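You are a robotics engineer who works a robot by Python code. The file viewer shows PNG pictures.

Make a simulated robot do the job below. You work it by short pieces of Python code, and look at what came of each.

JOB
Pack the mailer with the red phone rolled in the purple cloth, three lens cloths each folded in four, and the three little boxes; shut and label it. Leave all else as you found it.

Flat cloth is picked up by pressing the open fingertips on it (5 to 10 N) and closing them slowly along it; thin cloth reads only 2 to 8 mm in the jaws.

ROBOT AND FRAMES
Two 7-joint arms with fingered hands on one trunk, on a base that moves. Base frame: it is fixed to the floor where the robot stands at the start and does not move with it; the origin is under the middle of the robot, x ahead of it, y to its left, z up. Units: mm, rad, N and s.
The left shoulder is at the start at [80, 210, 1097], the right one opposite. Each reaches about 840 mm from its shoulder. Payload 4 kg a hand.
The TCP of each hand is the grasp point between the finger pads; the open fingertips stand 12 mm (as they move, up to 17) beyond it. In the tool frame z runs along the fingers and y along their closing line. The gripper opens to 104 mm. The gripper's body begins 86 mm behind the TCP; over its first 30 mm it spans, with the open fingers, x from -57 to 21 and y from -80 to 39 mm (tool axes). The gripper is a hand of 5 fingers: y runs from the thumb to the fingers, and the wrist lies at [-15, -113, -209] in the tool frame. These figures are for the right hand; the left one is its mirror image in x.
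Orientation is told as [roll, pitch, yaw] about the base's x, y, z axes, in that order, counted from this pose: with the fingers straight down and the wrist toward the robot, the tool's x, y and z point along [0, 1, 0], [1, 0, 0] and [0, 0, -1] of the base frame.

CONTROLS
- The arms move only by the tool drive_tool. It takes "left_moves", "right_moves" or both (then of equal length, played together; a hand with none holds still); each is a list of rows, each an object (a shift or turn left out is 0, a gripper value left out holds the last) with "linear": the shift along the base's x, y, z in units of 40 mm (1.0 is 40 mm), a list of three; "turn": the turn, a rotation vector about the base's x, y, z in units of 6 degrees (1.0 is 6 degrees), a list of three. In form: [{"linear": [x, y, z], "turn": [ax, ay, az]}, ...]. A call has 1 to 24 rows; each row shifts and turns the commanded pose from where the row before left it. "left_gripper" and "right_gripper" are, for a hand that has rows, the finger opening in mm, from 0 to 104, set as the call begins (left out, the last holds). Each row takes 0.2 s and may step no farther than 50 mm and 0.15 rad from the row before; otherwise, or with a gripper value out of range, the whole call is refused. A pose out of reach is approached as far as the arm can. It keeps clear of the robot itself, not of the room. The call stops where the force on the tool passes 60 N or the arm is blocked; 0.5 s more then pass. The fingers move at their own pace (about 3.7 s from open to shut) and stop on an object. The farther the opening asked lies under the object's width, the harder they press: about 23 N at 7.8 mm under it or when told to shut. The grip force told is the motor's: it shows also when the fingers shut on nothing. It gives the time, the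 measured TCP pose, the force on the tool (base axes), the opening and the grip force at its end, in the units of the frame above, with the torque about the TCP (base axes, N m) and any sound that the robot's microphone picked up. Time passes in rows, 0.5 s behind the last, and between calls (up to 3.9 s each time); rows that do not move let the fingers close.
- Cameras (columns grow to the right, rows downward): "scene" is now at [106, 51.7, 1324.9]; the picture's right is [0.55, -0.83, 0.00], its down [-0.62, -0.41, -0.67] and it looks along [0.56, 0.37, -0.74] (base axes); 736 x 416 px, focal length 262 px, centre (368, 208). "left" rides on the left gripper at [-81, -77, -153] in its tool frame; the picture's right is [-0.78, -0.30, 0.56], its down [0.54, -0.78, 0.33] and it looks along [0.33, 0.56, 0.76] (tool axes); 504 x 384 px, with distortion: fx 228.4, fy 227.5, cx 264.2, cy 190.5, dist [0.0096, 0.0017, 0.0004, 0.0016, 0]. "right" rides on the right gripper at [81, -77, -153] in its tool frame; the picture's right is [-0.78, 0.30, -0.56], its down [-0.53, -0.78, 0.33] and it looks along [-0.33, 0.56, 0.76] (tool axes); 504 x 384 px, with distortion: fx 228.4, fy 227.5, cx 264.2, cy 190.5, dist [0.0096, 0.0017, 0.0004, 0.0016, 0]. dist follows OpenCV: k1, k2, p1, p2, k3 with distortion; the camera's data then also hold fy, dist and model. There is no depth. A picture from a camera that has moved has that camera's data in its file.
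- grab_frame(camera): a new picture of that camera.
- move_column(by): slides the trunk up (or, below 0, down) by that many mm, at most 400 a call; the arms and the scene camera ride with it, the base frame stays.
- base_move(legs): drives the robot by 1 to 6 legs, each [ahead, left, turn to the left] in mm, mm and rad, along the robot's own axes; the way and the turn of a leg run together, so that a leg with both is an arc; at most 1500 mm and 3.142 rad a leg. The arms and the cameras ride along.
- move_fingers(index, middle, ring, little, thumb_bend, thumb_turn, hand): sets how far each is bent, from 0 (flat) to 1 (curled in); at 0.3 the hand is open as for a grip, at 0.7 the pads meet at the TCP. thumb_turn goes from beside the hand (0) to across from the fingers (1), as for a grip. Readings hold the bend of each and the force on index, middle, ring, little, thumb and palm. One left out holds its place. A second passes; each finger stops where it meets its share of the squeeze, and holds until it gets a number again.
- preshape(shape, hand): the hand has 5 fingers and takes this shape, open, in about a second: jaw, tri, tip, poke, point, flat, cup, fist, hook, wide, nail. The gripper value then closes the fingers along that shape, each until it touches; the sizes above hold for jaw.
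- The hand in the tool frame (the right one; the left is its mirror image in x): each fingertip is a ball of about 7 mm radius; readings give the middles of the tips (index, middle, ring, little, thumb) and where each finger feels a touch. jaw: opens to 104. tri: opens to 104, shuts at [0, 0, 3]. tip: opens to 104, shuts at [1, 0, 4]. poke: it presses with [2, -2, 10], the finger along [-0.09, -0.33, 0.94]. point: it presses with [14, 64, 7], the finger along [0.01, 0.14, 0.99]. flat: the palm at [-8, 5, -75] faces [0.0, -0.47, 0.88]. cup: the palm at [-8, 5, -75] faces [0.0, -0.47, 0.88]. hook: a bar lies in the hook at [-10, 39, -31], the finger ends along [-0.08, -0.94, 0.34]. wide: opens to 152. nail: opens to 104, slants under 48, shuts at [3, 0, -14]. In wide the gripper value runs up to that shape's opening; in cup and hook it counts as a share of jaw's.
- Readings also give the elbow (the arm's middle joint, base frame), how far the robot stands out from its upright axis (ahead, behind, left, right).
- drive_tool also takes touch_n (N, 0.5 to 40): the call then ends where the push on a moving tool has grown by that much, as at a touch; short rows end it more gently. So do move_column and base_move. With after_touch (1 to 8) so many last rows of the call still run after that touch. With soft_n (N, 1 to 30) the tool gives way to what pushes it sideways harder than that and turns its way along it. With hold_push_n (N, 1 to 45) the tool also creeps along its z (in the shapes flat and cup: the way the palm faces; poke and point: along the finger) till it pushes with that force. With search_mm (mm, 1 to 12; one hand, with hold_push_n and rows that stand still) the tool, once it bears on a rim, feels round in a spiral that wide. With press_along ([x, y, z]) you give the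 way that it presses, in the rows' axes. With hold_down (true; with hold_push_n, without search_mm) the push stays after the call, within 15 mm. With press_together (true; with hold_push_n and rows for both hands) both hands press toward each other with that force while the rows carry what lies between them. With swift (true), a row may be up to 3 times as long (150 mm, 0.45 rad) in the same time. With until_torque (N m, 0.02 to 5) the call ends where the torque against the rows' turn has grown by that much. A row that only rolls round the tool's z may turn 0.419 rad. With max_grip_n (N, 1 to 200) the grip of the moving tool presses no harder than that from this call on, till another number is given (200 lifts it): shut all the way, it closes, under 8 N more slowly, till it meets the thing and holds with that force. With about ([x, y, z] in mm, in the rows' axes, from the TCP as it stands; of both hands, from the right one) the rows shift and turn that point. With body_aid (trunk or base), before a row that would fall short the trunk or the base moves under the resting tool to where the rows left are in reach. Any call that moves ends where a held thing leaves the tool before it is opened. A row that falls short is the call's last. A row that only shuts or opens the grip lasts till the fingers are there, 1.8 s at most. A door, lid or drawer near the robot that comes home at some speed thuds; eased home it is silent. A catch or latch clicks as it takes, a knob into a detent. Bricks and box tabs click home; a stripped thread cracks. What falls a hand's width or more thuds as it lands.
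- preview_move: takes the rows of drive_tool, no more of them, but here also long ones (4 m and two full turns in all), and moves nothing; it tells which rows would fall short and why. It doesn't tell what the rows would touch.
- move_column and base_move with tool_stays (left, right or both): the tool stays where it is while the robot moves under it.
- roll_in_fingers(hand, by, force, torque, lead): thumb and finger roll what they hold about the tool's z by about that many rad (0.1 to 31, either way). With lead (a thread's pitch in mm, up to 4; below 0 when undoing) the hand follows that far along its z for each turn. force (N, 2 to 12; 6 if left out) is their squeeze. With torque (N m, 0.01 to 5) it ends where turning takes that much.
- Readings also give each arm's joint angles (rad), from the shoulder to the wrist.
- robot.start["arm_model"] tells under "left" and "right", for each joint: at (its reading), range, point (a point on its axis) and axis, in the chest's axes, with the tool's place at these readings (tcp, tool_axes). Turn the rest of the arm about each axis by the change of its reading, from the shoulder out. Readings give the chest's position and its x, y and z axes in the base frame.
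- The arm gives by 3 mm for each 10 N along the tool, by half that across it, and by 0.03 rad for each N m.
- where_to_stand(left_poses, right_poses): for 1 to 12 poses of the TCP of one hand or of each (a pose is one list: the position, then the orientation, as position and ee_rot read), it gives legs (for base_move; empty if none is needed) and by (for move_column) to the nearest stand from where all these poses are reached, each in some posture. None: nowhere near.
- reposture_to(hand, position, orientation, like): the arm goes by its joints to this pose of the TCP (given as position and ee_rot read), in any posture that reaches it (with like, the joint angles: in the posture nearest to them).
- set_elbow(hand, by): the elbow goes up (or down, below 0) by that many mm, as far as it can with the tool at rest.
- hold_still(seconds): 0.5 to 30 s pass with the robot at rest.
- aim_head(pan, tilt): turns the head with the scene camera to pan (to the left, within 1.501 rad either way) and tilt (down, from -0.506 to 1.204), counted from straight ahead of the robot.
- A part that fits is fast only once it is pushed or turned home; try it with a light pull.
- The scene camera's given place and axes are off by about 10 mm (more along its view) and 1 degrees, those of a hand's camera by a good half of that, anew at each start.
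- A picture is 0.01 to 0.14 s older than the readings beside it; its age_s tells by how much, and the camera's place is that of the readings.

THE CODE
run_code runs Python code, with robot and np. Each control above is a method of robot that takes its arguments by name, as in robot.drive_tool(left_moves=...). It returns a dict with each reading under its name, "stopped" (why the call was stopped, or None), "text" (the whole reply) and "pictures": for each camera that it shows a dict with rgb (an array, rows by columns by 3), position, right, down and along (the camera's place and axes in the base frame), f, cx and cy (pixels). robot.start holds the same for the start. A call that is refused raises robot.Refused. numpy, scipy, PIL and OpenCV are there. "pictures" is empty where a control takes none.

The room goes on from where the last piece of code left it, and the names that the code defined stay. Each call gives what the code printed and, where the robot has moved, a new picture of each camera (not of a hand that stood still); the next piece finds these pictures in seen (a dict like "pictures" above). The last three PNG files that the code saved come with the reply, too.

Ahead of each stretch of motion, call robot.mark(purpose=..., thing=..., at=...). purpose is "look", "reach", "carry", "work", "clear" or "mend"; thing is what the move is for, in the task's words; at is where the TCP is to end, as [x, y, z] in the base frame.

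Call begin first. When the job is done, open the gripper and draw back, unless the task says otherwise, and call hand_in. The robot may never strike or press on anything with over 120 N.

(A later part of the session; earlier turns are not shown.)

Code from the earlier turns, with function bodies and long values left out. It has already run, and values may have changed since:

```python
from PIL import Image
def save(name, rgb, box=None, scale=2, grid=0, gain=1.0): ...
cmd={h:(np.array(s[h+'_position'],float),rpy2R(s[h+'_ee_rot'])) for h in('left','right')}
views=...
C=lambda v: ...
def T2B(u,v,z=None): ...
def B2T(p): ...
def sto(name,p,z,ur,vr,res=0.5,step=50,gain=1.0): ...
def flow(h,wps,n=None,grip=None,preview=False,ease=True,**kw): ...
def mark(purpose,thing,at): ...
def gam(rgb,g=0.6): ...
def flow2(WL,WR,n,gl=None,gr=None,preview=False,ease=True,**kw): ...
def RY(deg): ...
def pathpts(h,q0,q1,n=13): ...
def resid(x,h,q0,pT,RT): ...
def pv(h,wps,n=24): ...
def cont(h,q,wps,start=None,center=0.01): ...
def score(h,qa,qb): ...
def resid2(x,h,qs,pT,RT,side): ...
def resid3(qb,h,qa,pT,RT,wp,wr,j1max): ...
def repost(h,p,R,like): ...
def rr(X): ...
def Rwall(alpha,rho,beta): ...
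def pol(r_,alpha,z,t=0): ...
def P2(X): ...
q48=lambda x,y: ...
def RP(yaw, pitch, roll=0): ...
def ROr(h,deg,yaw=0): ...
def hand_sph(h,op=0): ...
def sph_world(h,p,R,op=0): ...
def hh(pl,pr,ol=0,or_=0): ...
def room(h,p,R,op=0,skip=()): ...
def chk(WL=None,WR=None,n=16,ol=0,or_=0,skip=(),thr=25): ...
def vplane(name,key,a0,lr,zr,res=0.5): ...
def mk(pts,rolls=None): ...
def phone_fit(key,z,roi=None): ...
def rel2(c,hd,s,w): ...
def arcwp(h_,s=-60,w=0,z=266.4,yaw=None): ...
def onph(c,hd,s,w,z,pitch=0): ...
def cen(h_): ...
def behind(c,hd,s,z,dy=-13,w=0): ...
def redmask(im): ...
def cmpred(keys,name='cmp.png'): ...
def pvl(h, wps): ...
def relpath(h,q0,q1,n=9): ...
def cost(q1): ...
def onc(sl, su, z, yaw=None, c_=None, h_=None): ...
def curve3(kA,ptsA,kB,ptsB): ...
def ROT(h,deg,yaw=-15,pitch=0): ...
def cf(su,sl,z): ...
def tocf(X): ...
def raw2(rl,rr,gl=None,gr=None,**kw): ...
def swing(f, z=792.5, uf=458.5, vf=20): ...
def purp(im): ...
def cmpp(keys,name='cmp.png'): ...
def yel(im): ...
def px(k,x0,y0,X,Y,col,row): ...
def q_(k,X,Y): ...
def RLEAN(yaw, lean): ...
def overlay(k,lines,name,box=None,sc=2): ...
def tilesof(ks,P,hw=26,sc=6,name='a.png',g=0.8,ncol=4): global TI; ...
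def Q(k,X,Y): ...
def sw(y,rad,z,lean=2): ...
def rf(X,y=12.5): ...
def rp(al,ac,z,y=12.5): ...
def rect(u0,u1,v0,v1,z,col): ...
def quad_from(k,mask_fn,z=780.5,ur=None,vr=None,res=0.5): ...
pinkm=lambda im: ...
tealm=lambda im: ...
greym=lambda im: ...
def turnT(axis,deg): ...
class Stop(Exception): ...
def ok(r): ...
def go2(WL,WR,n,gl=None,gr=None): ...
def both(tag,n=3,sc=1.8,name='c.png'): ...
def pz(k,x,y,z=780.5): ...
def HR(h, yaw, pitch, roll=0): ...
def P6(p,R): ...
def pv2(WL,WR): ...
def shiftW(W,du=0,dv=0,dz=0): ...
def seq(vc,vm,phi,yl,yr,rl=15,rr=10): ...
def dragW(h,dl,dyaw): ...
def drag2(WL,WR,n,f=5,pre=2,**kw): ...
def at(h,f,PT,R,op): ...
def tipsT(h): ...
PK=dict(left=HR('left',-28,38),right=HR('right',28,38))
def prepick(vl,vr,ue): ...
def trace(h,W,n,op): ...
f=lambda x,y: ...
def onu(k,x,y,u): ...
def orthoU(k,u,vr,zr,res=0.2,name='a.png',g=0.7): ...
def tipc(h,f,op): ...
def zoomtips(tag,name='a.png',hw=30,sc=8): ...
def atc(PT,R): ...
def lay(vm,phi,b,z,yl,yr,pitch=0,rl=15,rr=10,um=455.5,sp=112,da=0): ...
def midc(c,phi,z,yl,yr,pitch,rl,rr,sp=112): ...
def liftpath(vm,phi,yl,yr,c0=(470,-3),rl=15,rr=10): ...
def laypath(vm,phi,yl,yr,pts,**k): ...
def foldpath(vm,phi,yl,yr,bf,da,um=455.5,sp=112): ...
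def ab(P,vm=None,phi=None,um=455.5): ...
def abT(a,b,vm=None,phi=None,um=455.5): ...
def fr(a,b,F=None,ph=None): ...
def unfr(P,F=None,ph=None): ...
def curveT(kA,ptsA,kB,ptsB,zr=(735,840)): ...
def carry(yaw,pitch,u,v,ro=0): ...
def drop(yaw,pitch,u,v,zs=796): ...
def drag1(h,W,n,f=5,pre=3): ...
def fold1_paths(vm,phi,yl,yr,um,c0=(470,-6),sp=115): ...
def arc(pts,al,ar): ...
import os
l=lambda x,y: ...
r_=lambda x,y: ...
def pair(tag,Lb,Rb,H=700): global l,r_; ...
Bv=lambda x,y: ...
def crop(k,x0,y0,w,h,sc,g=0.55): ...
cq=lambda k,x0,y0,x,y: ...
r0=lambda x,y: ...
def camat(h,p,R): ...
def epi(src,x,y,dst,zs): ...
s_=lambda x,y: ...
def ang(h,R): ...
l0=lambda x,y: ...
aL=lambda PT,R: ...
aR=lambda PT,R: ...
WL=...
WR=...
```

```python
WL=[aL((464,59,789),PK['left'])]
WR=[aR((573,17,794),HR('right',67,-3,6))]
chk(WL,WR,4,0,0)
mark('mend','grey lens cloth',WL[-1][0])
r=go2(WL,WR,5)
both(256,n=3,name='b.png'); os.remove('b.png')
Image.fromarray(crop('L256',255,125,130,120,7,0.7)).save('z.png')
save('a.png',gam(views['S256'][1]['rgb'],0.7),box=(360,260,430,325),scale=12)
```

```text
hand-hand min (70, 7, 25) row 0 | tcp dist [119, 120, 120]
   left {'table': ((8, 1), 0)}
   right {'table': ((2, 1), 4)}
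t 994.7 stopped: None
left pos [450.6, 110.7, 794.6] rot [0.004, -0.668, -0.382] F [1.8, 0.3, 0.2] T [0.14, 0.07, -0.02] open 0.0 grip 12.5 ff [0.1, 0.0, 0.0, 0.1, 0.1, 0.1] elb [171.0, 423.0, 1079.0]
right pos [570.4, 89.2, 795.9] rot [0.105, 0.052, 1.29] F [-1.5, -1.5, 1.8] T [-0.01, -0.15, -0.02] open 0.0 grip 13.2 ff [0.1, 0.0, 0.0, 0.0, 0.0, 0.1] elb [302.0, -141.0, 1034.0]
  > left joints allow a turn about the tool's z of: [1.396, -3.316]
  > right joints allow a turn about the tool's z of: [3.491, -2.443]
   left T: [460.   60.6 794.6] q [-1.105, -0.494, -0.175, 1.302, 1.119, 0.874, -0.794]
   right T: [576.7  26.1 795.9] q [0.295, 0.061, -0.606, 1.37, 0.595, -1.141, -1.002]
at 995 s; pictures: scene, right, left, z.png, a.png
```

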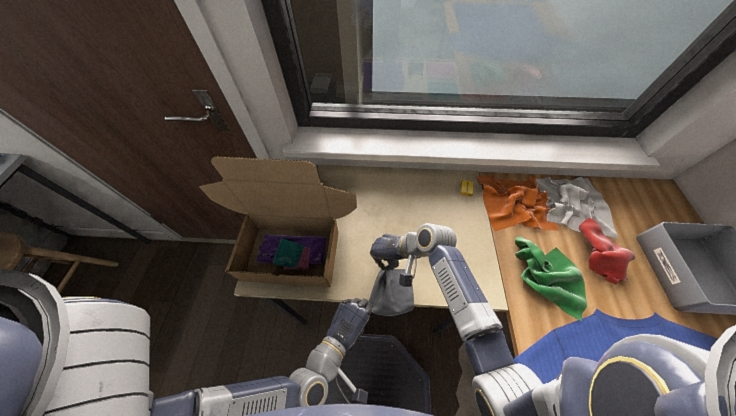

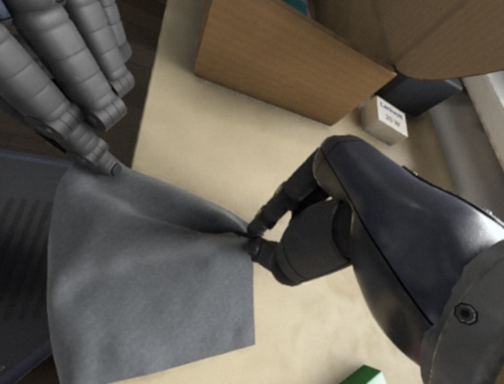

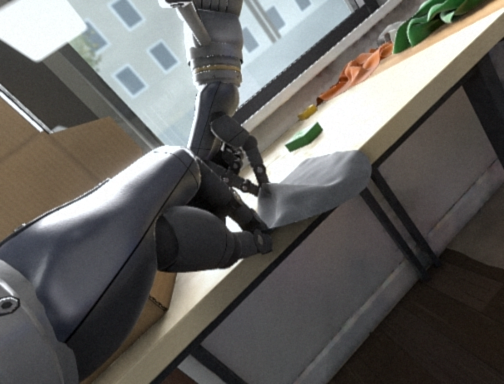

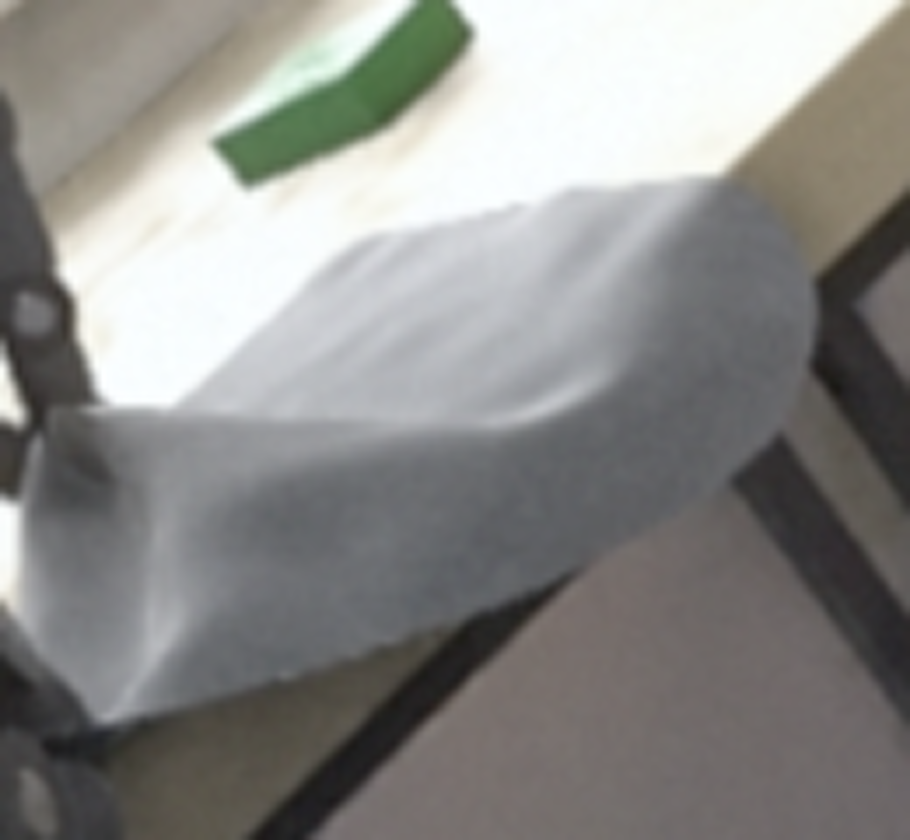

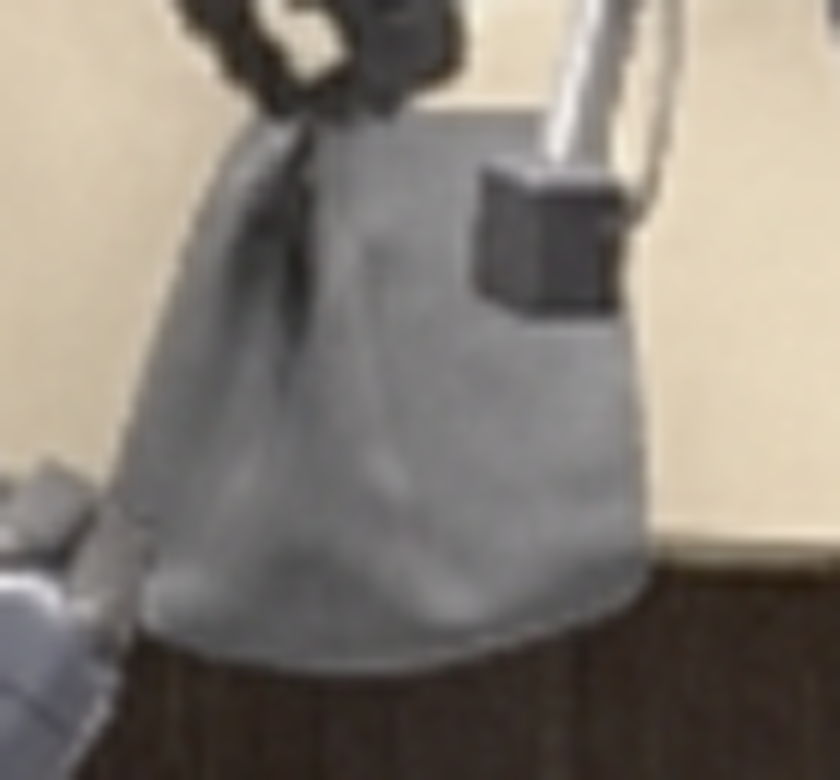

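```python
WL=[aL((472,60,789),PK['left'])]
WR=[aR((583,17,791.5),HR('right',74,0,6))]
chk(WL,WR,4,0,0)
r=go2(WL,WR,4); print(tipsT('right'))
th=tipsT('right')[1]
W=[at('right','thumb',(th[0]-1,th[1]+2,789.3),HR('right',80,0,6),12),at('right','thumb',(th[0]-2,th[1]+1,788.7),HR('right',86,0,6),30),at('right','thumb',(th[0]-2,th[1],788.7),HR('right',90,0,6),48)]
chk(None,W,9,0,48)
if flow('right',W,9,preview=True,ease=False):
    r=ok(flow('right',W,9,grip=48,ease=False)); print(tipsT('right'))
    both(257,n=3); sto('o.png',C('R257'),782,(430,650),(-110,110),res=0.25,step=20)
```

```text
hand-hand min (75, 7, 25) row 0 | tcp dist [120, 120, 121]
   left {'table': ((6, 4), 4)}
   right {'table': ((1, 1), 2)}
t 995.9 stopped: None
left pos [458.5, 112.6, 794.6] rot [0.002, -0.668, -0.382] F [1.7, -2.4, 0.4] T [0.2, 0.17, 0.17] open 0.0 grip 12.1 ff [0.0, 0.1, 0.0, 0.0, 0.1, 0.0] elb [172.0, 423.0, 1079.0]
right pos [579.1, 90.5, 793.6] rot [0.108, 0.0, 1.396] F [0.3, 0.1, 0.5] T [-0.19, 0.12, 0.16] open 0.0 grip 13.0 ff [0.0, 0.0, 0.0, 0.0, 0.0, 0.1] elb [320.0, -145.0, 1034.0]
  > left joints allow a turn about the tool's z of: [1.222, -3.316]
  > right joints allow a turn about the tool's z of: [3.665, -2.269]
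   left T: [468.1  61.6 794.6] q [-1.112, -0.492, -0.145, 1.304, 1.11, 0.852, -0.785]
   right T: [585.5  26.4 793.6] q [0.298, 0.122, -0.599, 1.292, 0.714, -1.169, -1.155]
(array([581.5,  23.9, 791.3]), array([584.6,  10.5, 791.2]))
hand-hand min (61, 12, 6) row 9 | tcp dist [121, 122, 122, 119, 116]
   left {'table': ((6, 4), 0)}
   right {'table': ((0, 1), 2)}
9 rows, max step 4 mm 0.031 rad: every row is in reach
t 998.1 stopped: None
right pos [574.8, 106.5, 792.9] rot [0.11, -0.002, 1.679] F [-0.4, -2.7, 0.7] T [0.16, 0.04, 0.0] open 48.3 grip 0.1 ff [0.0, 0.0, 0.1, 0.0, 0.0, 0.0] elb [367.0, -153.0, 1041.0]
  > right joints allow a turn about the tool's z of: [3.84, -1.92]
   T: [583.   42.8 792.9] q [0.267, 0.274, -0.728, 1.155, 0.853, -1.248, -1.307]
(array([582.7,  72.7, 789.2]), array([582.3,   9.8, 789.5]))
at 998 s; pictures: scene, right, left, c.png, o.png
```

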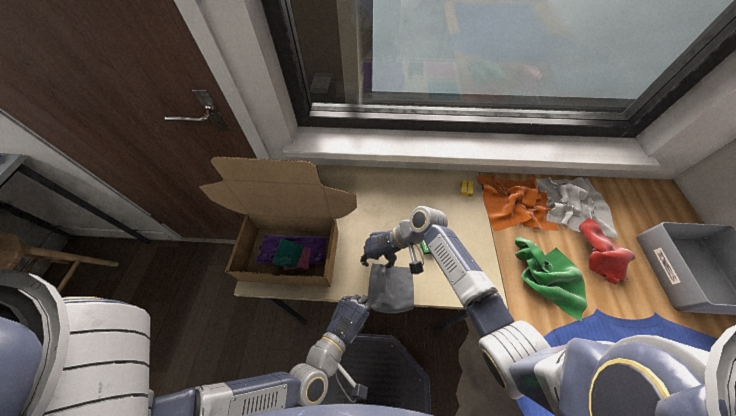

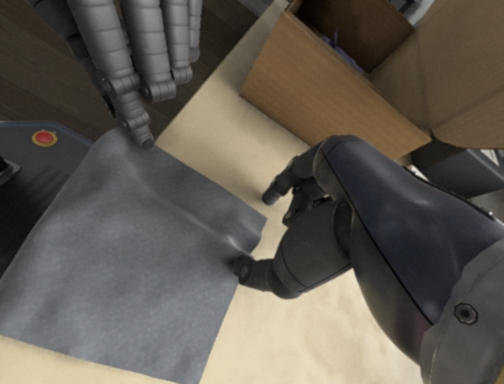

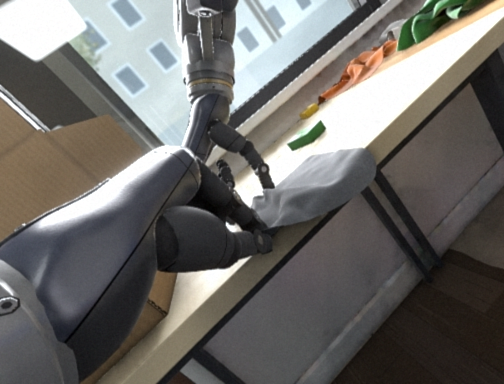

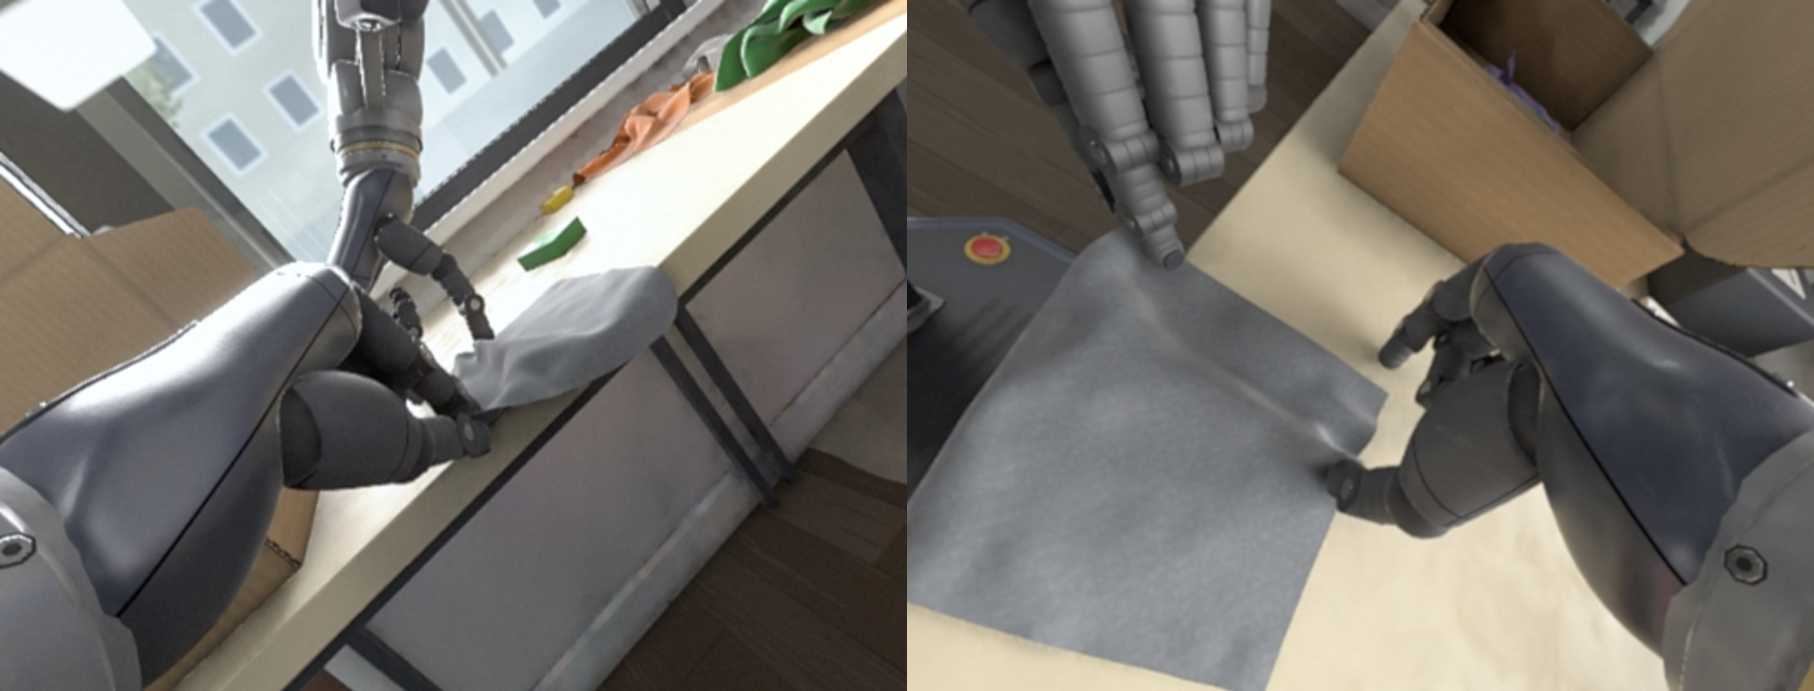

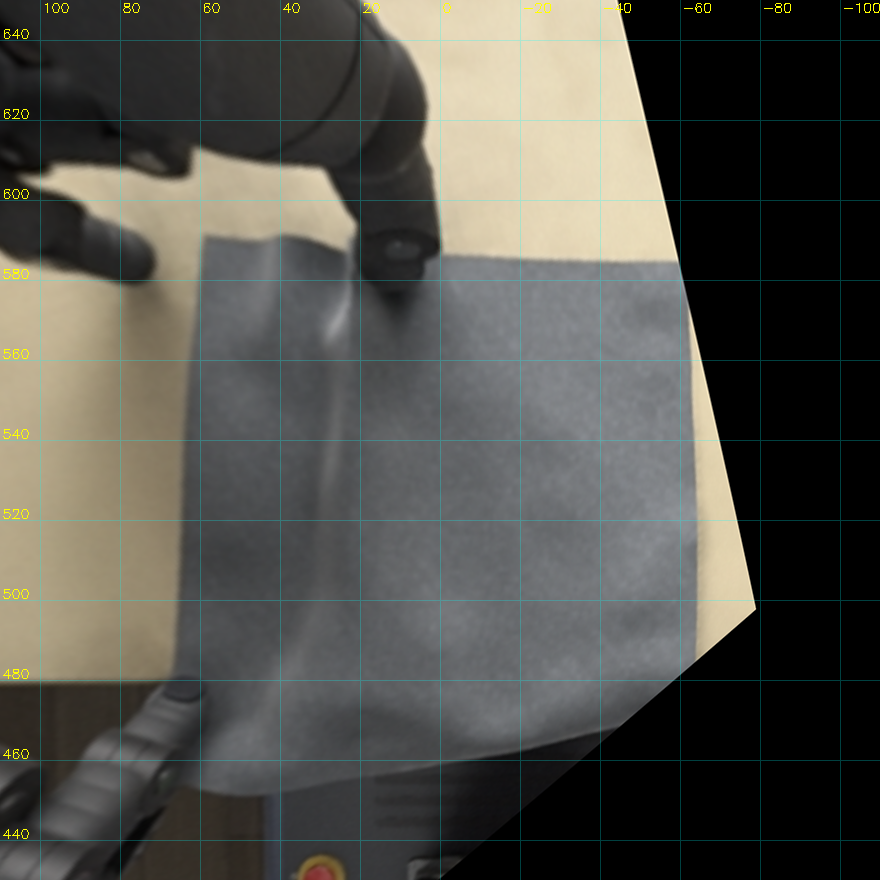

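```python
W=[(T2B(580,35,822),HR('right',86,0,6)),(T2B(545,-35,840),HR('right',66,8,4)),(T2B(470,-75,825),HR('right',40,28,1)),at('right','thumb',(436,-68,760),PK['right'],52)]
chk(None,W,15,0,52)
if flow('right',W,14,preview=True):
    mark('reach','grey lens cloth',W[-1][0])
    r=ok(flow('right',W,14,grip=52)); print(tipsT('right'))
    both(258,n=6); Image.fromarray(pair(258,(300,130,400,230),(200,205,300,305),H=800)).save('z.png')
```

```text
hand-hand min (59, 13, 7) row 1 | tcp dist [115, 117, 123, 132, 135, 140, 138, 123]
   left {'table': ((6, 4), 0)}
   right {'table': ((0, 1), 0)}
14 rows, max step 25 mm 0.106 rad: every row is in reach
t 1001.9 stopped: None
right pos [460.3, -6.5, 784.0] rot [-0.007, -0.665, 0.597] F [0.8, -0.8, 2.0] T [-0.34, 0.34, 0.35] open 51.8 grip 0.0 ff [0.0, 0.0, 0.0, 0.0, 0.0, 0.0] elb [225.0, 47.0, 1105.0]
  > right joints allow a turn about the tool's z of: [1.92, -0.524]
   T: [456.8 -57.  784. ] q [1.262, -0.632, 0.068, 1.285, 1.26, -1.529, -2.52]
(array([482. , -43.8, 801.4]), array([435.1, -68.9, 760.5]))
at 1002 s; pictures: scene, right, c.png, z.png
```

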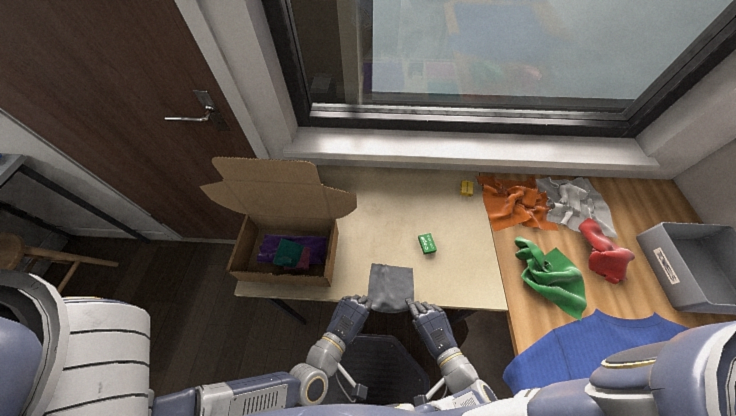

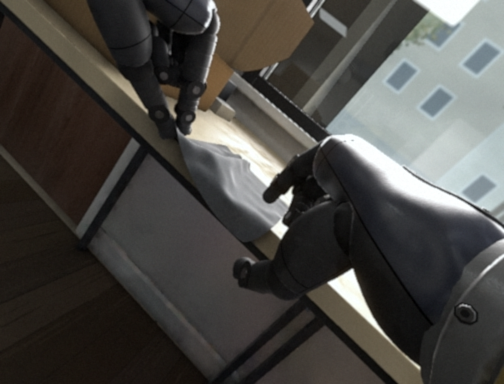

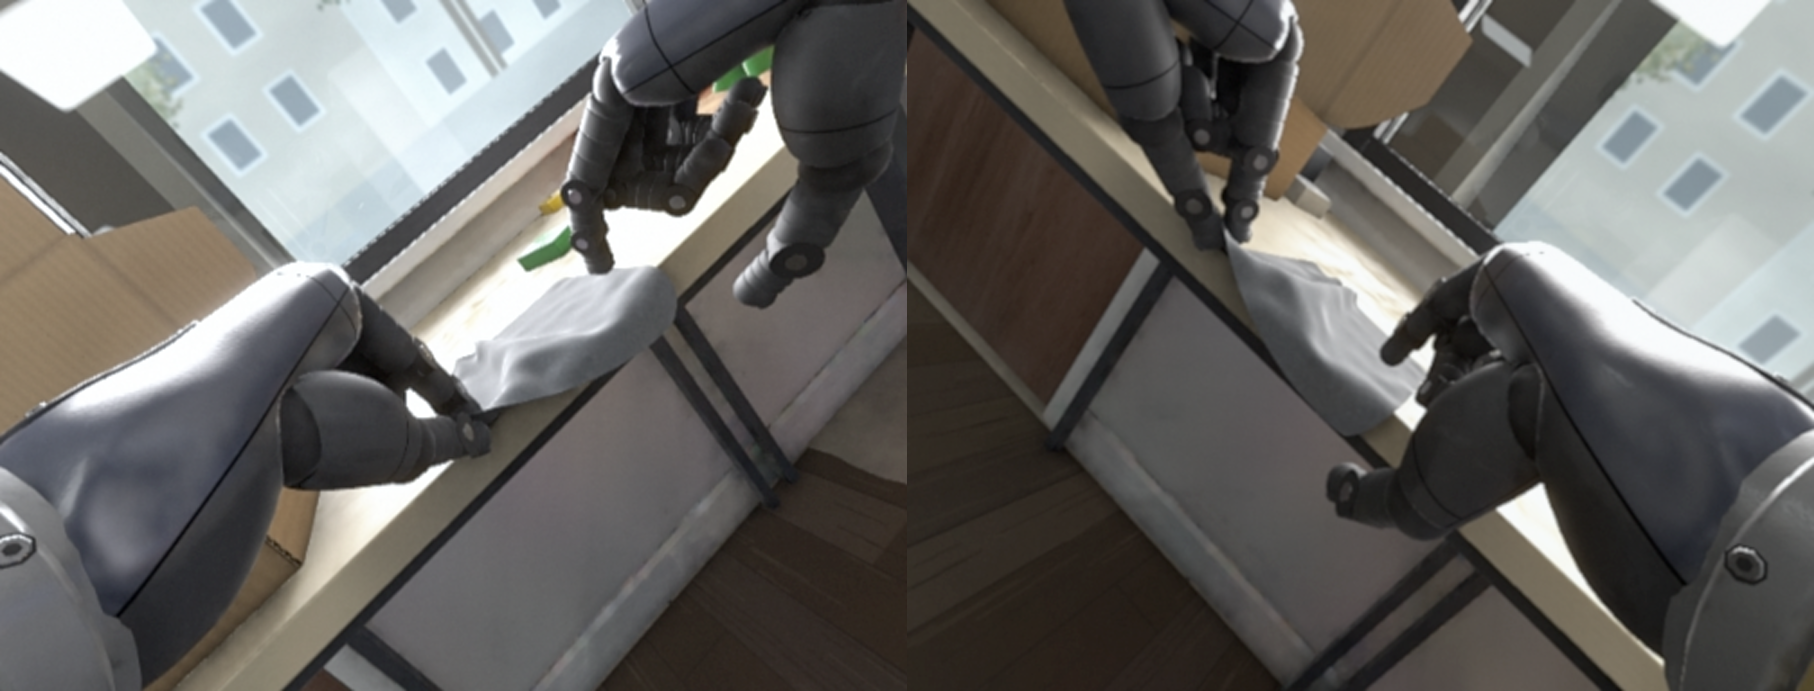

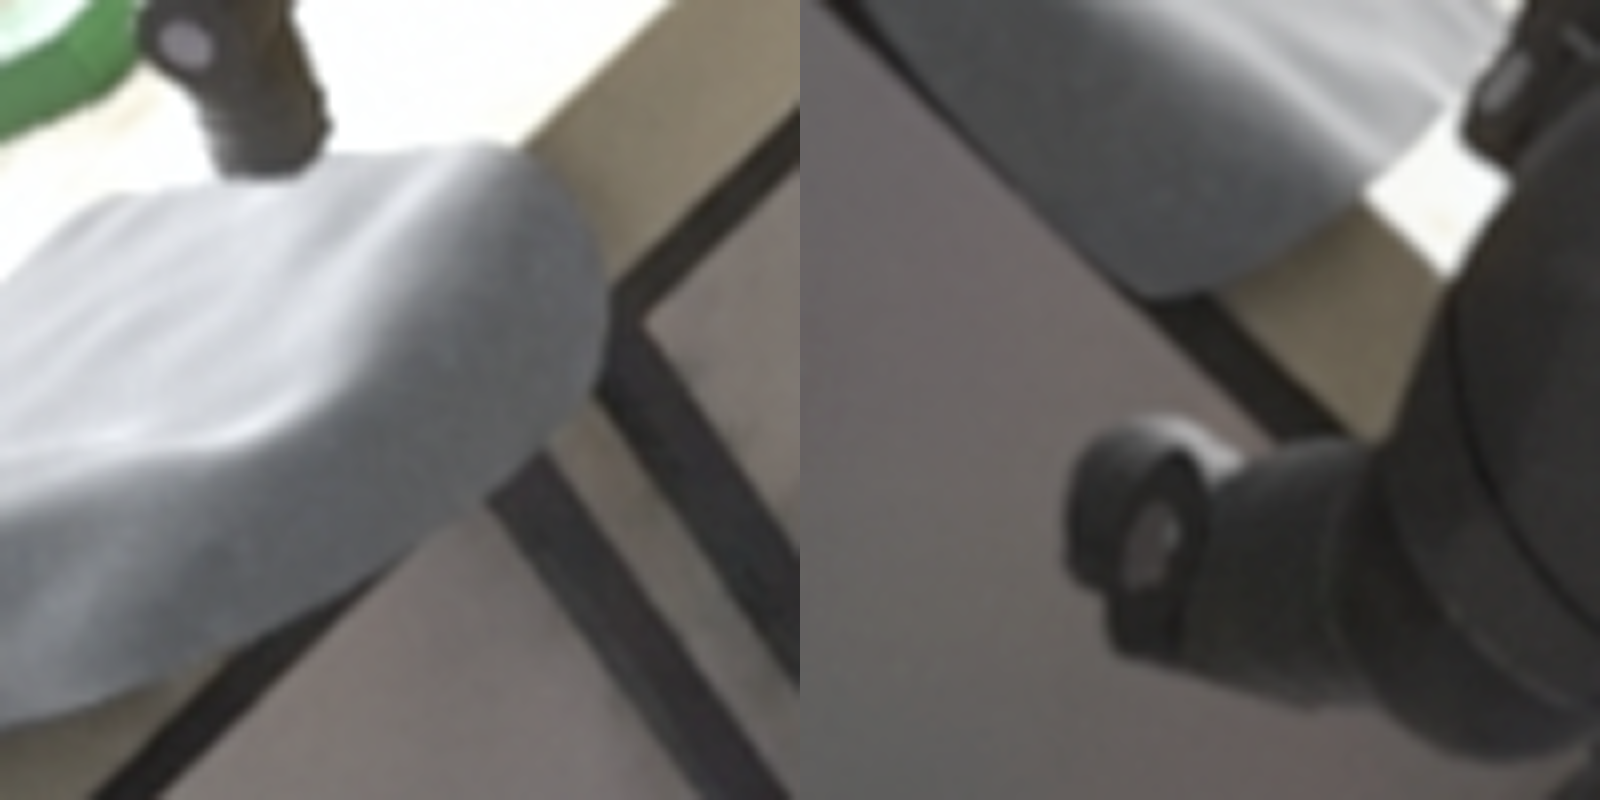

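```python
for nm,k,pts in (('L','L258',[l(520,147),l(580,200),l(608,300),l(598,380),l(545,445),l(420,540),l(300,620),l(150,690),l(0,735)]),('R','R258',[r_(1365,195),r_(1300,240),r_(1220,287),r_(1160,300),r_(1120,285),r_(1040,200),r_(950,100),r_(870,10)])):
    for p_ in pts: print(nm,np.round(p_,1),[onu(k,*p_,u)[1:].tolist() for u in (455,462,469,476)])
save('a.png',gam(views['S258'][1]['rgb'],0.7),box=(360,258,430,323),scale=12)
Image.fromarray(crop('R258',160,115,140,140,6,0.5)).save('z.png')
print(onu('R258',*r_(1210,295),479.5),onu('R258',*r_(1445,275),479.5))
```

```text
L [364.6 147.9] [[-49.1, 791.7], [-53.8, 788.5], [-58.5, 785.3], [-63.3, 782.1]]
L [372.1 154.6] [[-51.4, 782.6], [-56.3, 779.0], [-61.1, 775.4], [-66.0, 771.8]]
L [375.6 167.1] [[-47.8, 772.0], [-52.5, 767.9], [-57.1, 763.8], [-61.8, 759.8]]
L [374.3 177.1] [[-41.7, 766.0], [-46.1, 761.7], [-50.5, 757.3], [-55.0, 753.0]]
L [367.7 185.2] [[-32.5, 764.9], [-36.5, 760.5], [-40.5, 756.1], [-44.6, 751.8]]
L [352.1 197.1] [[-14.9, 767.2], [-18.2, 763.0], [-21.4, 758.7], [-24.7, 754.4]]
L [337.1 207.1] [[0.8, 770.4], [-1.8, 766.2], [-4.4, 762.1], [-7.0, 758.0]]
L [318.3 215.8] [[17.8, 776.6], [16.0, 772.7], [14.1, 768.8], [12.2, 765.0]]
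L [299.6 221.4] [[32.6, 784.5], [31.3, 781.0], [30.1, 777.4], [28.9, 773.9]]
R [270.2 228.9] [[-64.0, 789.4], [-64.1, 786.7], [-64.1, 784.0], [-64.2, 781.3]]
R [262.1 234.6] [[-62.3, 781.3], [-62.3, 778.2], [-62.3, 775.1], [-62.3, 772.1]]
R [252.1 240.4] [[-59.6, 771.6], [-59.6, 768.1], [-59.5, 764.7], [-59.4, 761.2]]
R [244.6 242.1] [[-56.1, 765.9], [-55.8, 762.2], [-55.6, 758.5], [-55.3, 754.8]]
R [239.6 240.2] [[-52.0, 764.0], [-51.6, 760.2], [-51.2, 756.4], [-50.8, 752.6]]
R [229.6 229.6] [[-40.1, 764.5], [-39.2, 760.8], [-38.3, 757.0], [-37.3, 753.3]]
R [218.3 217.1] [[-26.1, 765.5], [-24.6, 761.8], [-23.1, 758.1], [-21.6, 754.4]]
R [208.3 205.8] [[-13.5, 766.6], [-11.4, 762.9], [-9.4, 759.2], [-7.4, 755.6]]
[479.5 -59.1 757.9] [479.5 -76.7 779.5]
at 1002 s; pictures: a.png, z.png
```

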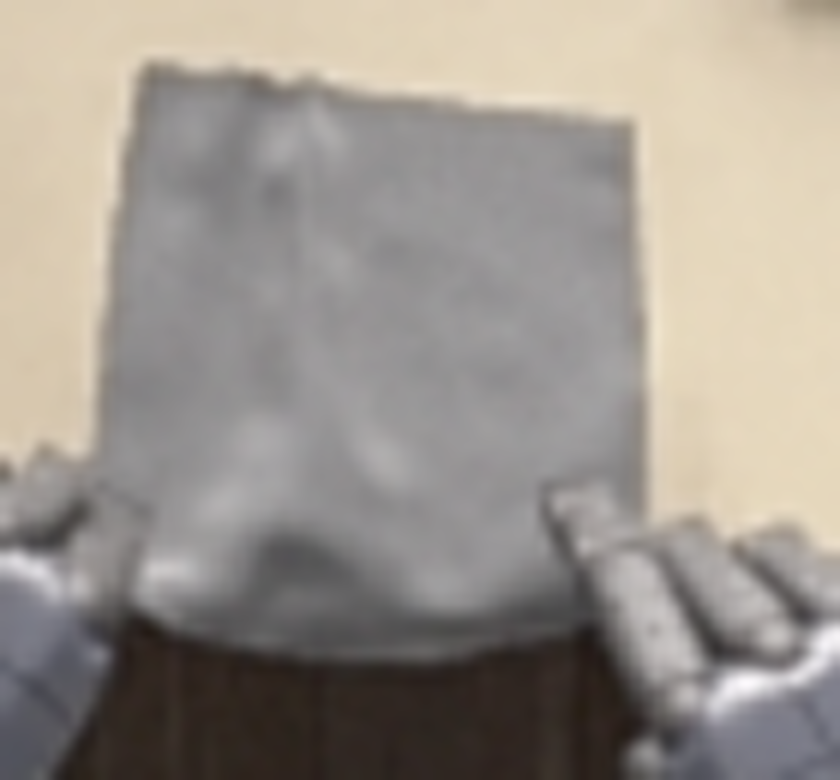

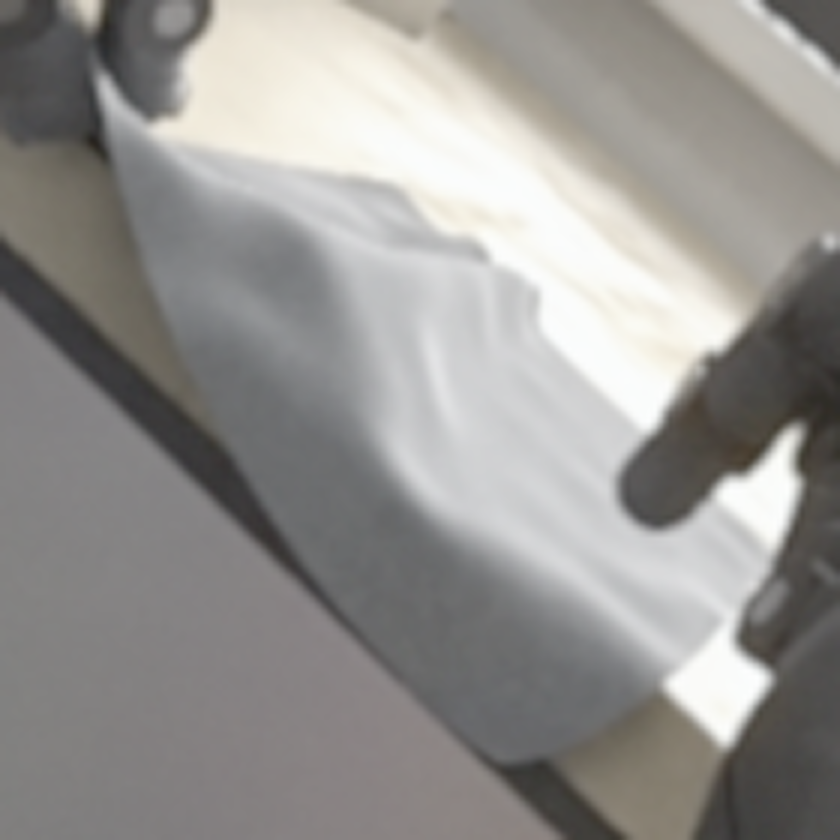

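```python
Rs=HR('right',36,44,0); op=52
W=[at('right','thumb',(444,-30,751),Rs,op),at('right','thumb',(466,-12,750),Rs,op),at('right','thumb',(468.5,-12,763),Rs,op),at('right','thumb',(467,-30,768),HR('right',33,42,0),op),at('right','thumb',(465,-52,773),PK['right'],op)]
chk(None,W,20,0,op); g=flow('right',W,17,preview=True)
for w in W: print(B2T(w[0]+w[1]@tipc('right','index',op)))
```

```text
hand-hand min (17, 6, 6) row 10 | tcp dist [120, 111, 100, 89, 77, 66, 63, 75, 88, 99, 104]
   left {'table': ((6, 4), 0)}
   right {'table': ((2, 4), 12)}
17 rows, max step 13 mm 0.030 rad: every row is in reach
[482.9  -1.1 797.1]
[504.9  16.9 796.1]
[507.4  16.9 809.1]
[508.7  -2.3 812.4]
[511.6 -26.7 813.8]
at 1002 s; pictures: scene
```

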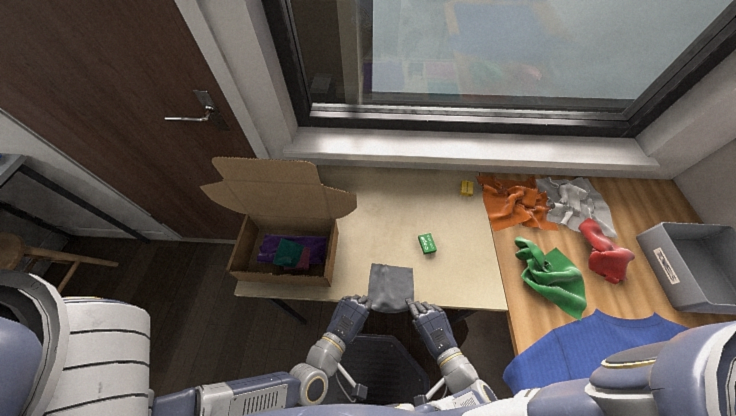

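```python
mark('reach','grey lens cloth',W[-1][0])
r=ok(flow('right',W,17)); print(tipsT('right'))
both(259,n=5); Image.fromarray(pair(259,(300,120,400,220),(200,205,300,305),H=800)).save('z.png')
save('a.png',gam(views['S259'][1]['rgb'],0.7),box=(360,258,430,323),scale=12)
```

```text
t 1005.6 stopped: None
right pos [487.4, 13.1, 797.1] rot [0.002, -0.668, 0.595] F [-1.2, 0.0, 0.9] T [-0.41, 0.1, -0.01] open 51.8 grip 0.0 ff [0.0, 0.0, 0.1, 0.0, 0.1, 0.0] elb [226.0, 59.0, 1113.0]
  > right joints allow a turn about the tool's z of: [1.571, -0.698]
   T: [485.9 -40.5 797.1] q [1.302, -0.677, -0.051, 1.347, 1.255, -1.456, -2.47]
(array([511. , -27.3, 814.6]), array([464.2, -52.3, 773.5]))
at 1006 s; pictures: scene, right, c.png, z.png, a.png
```

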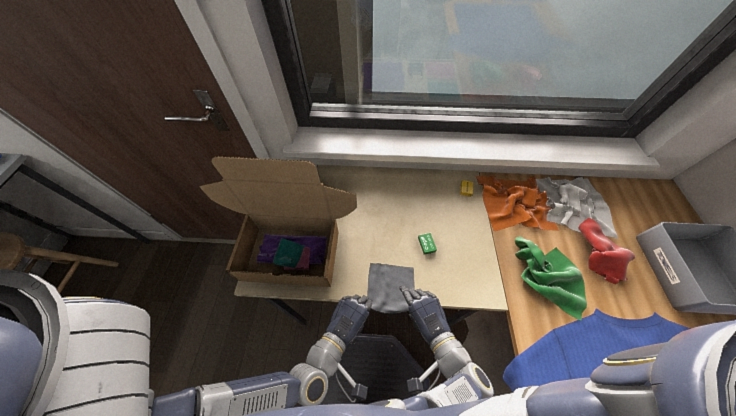

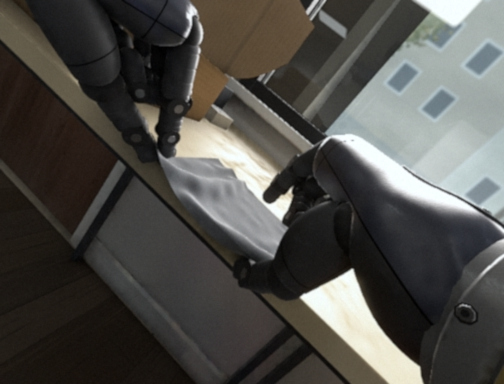

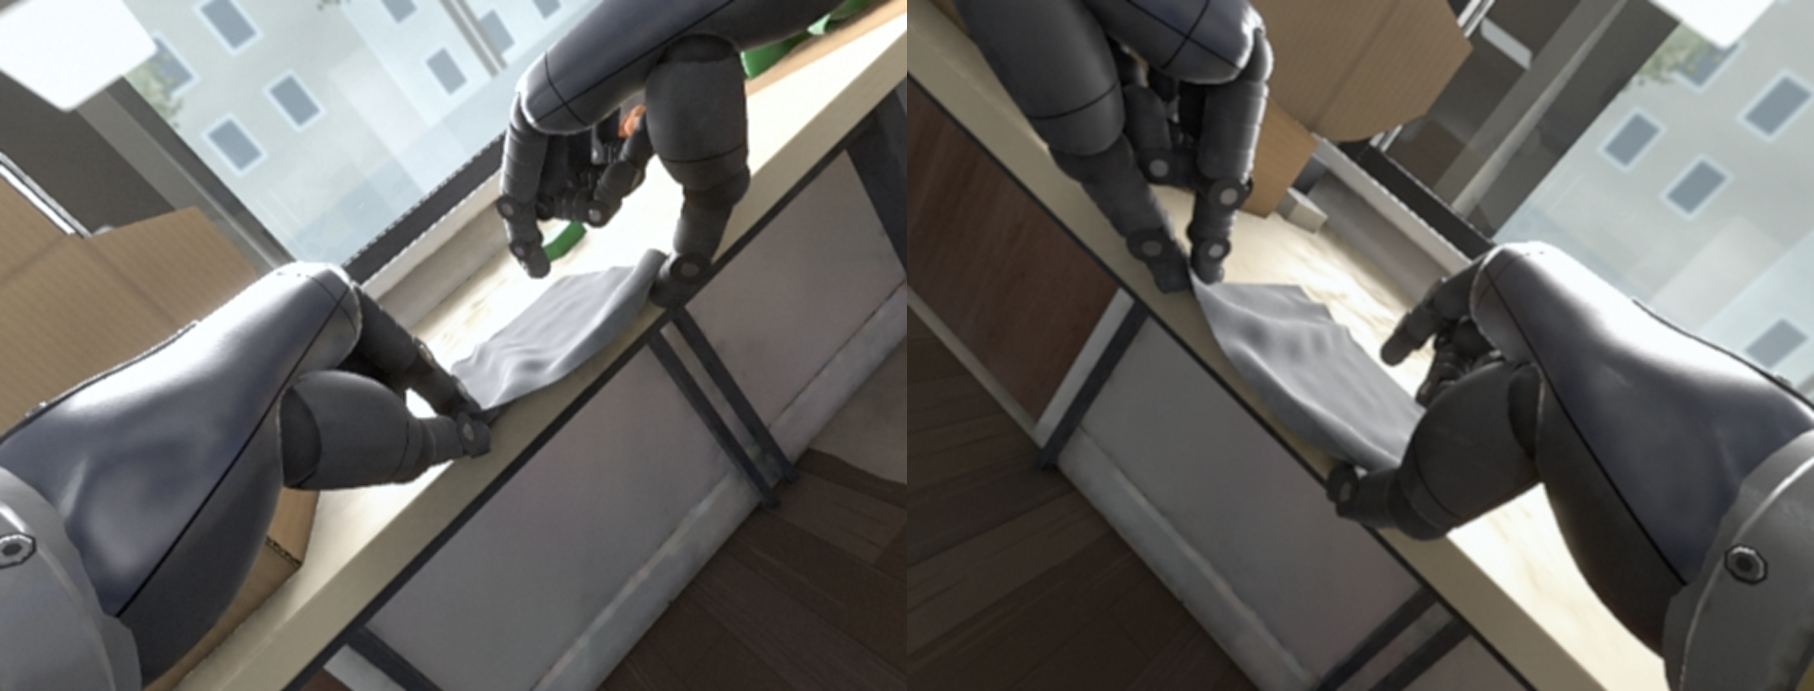

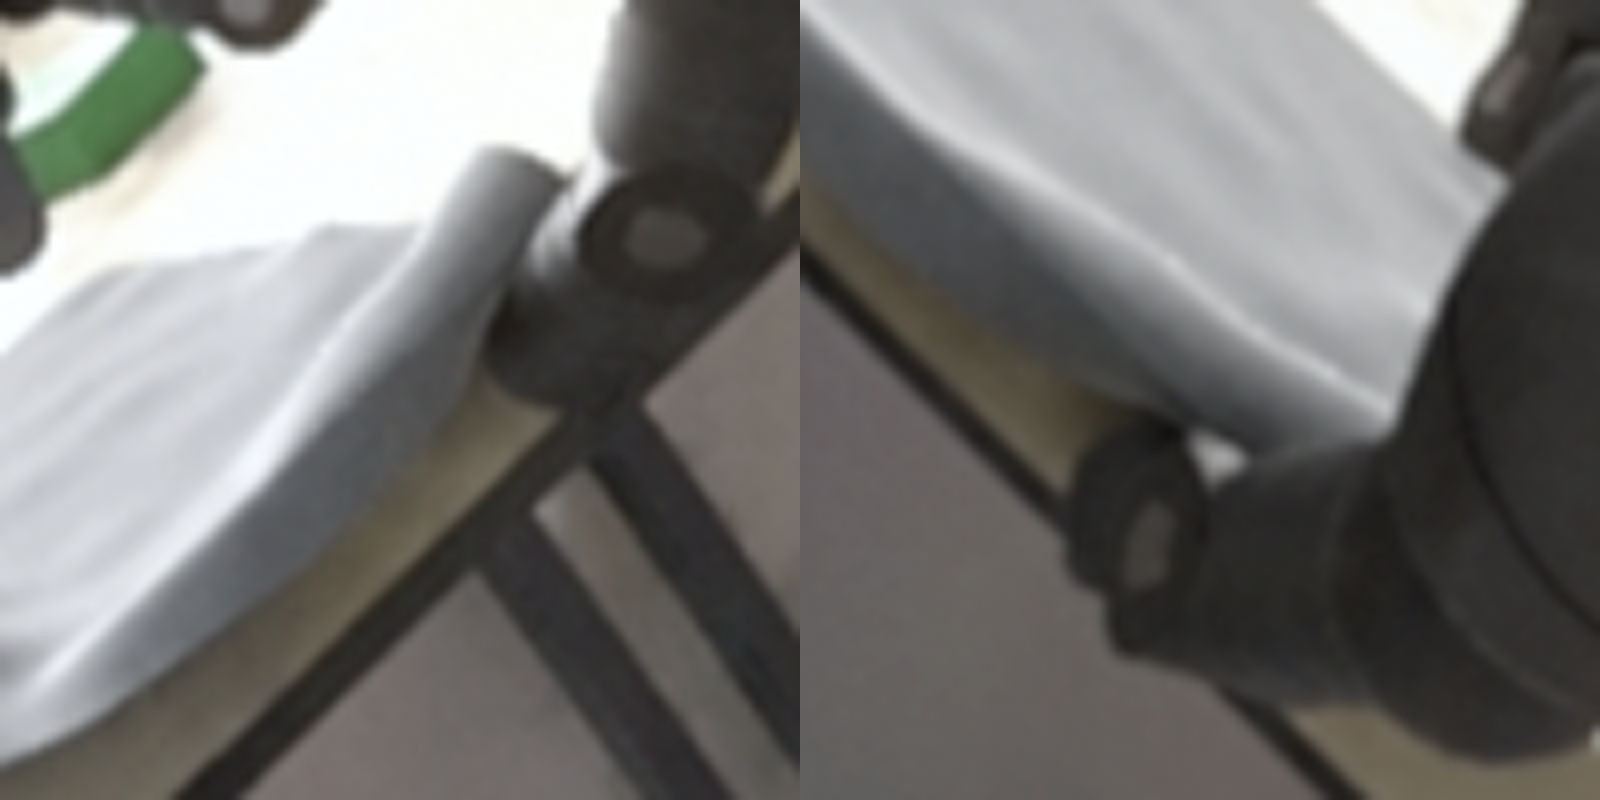

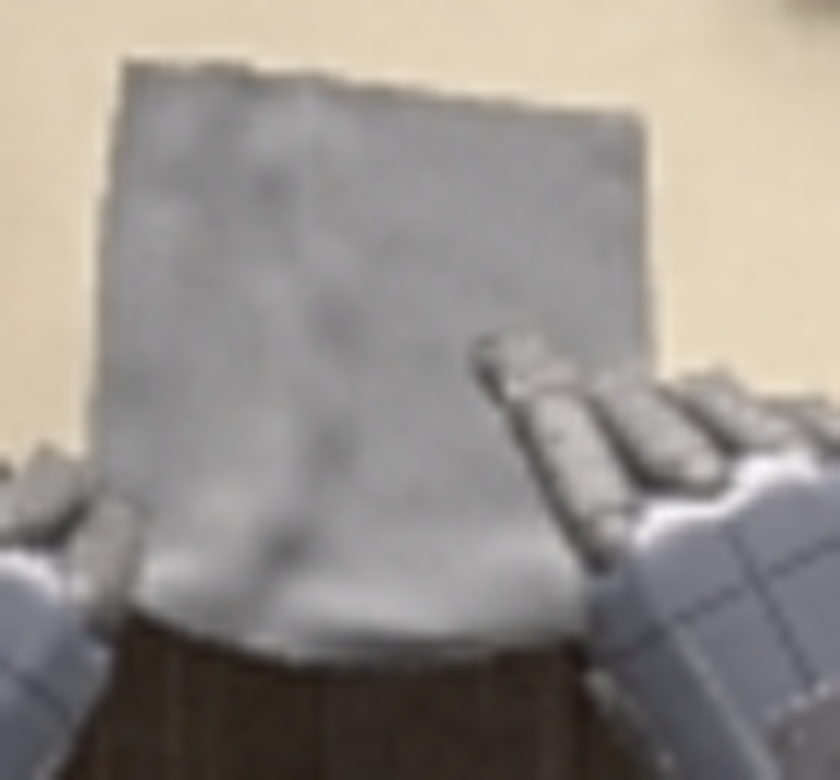

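```python
W=[at('right','thumb',(453,-54,777),PK['right'],46)]
r=ok(flow('right',W,4,grip=46)); print(tipsT('right'))
both(260,n=5,name='b.png'); os.remove('b.png'); Image.fromarray(pair(260,(320,110,410,200),(205,215,295,305),H=800)).save('z.png')
```

```text
t 1006.7 stopped: None
right pos [473.6, 8.5, 799.2] rot [0.002, -0.67, 0.595] F [0.6, 0.6, 1.5] T [-0.27, 0.15, -0.01] open 42.4 grip 0.1 ff [0.0, 0.0, 0.0, 0.1, 0.1, 0.1] elb [222.0, 59.0, 1115.0]
  > right joints allow a turn about the tool's z of: [1.571, -0.524]
   T: [471.7 -43.5 799.2] q [1.278, -0.686, 0.002, 1.358, 1.264, -1.491, -2.48]
(array([494.6, -30.9, 815.3]), array([451.7, -53.1, 777.6]))
at 1007 s; pictures: scene, right, z.png
```

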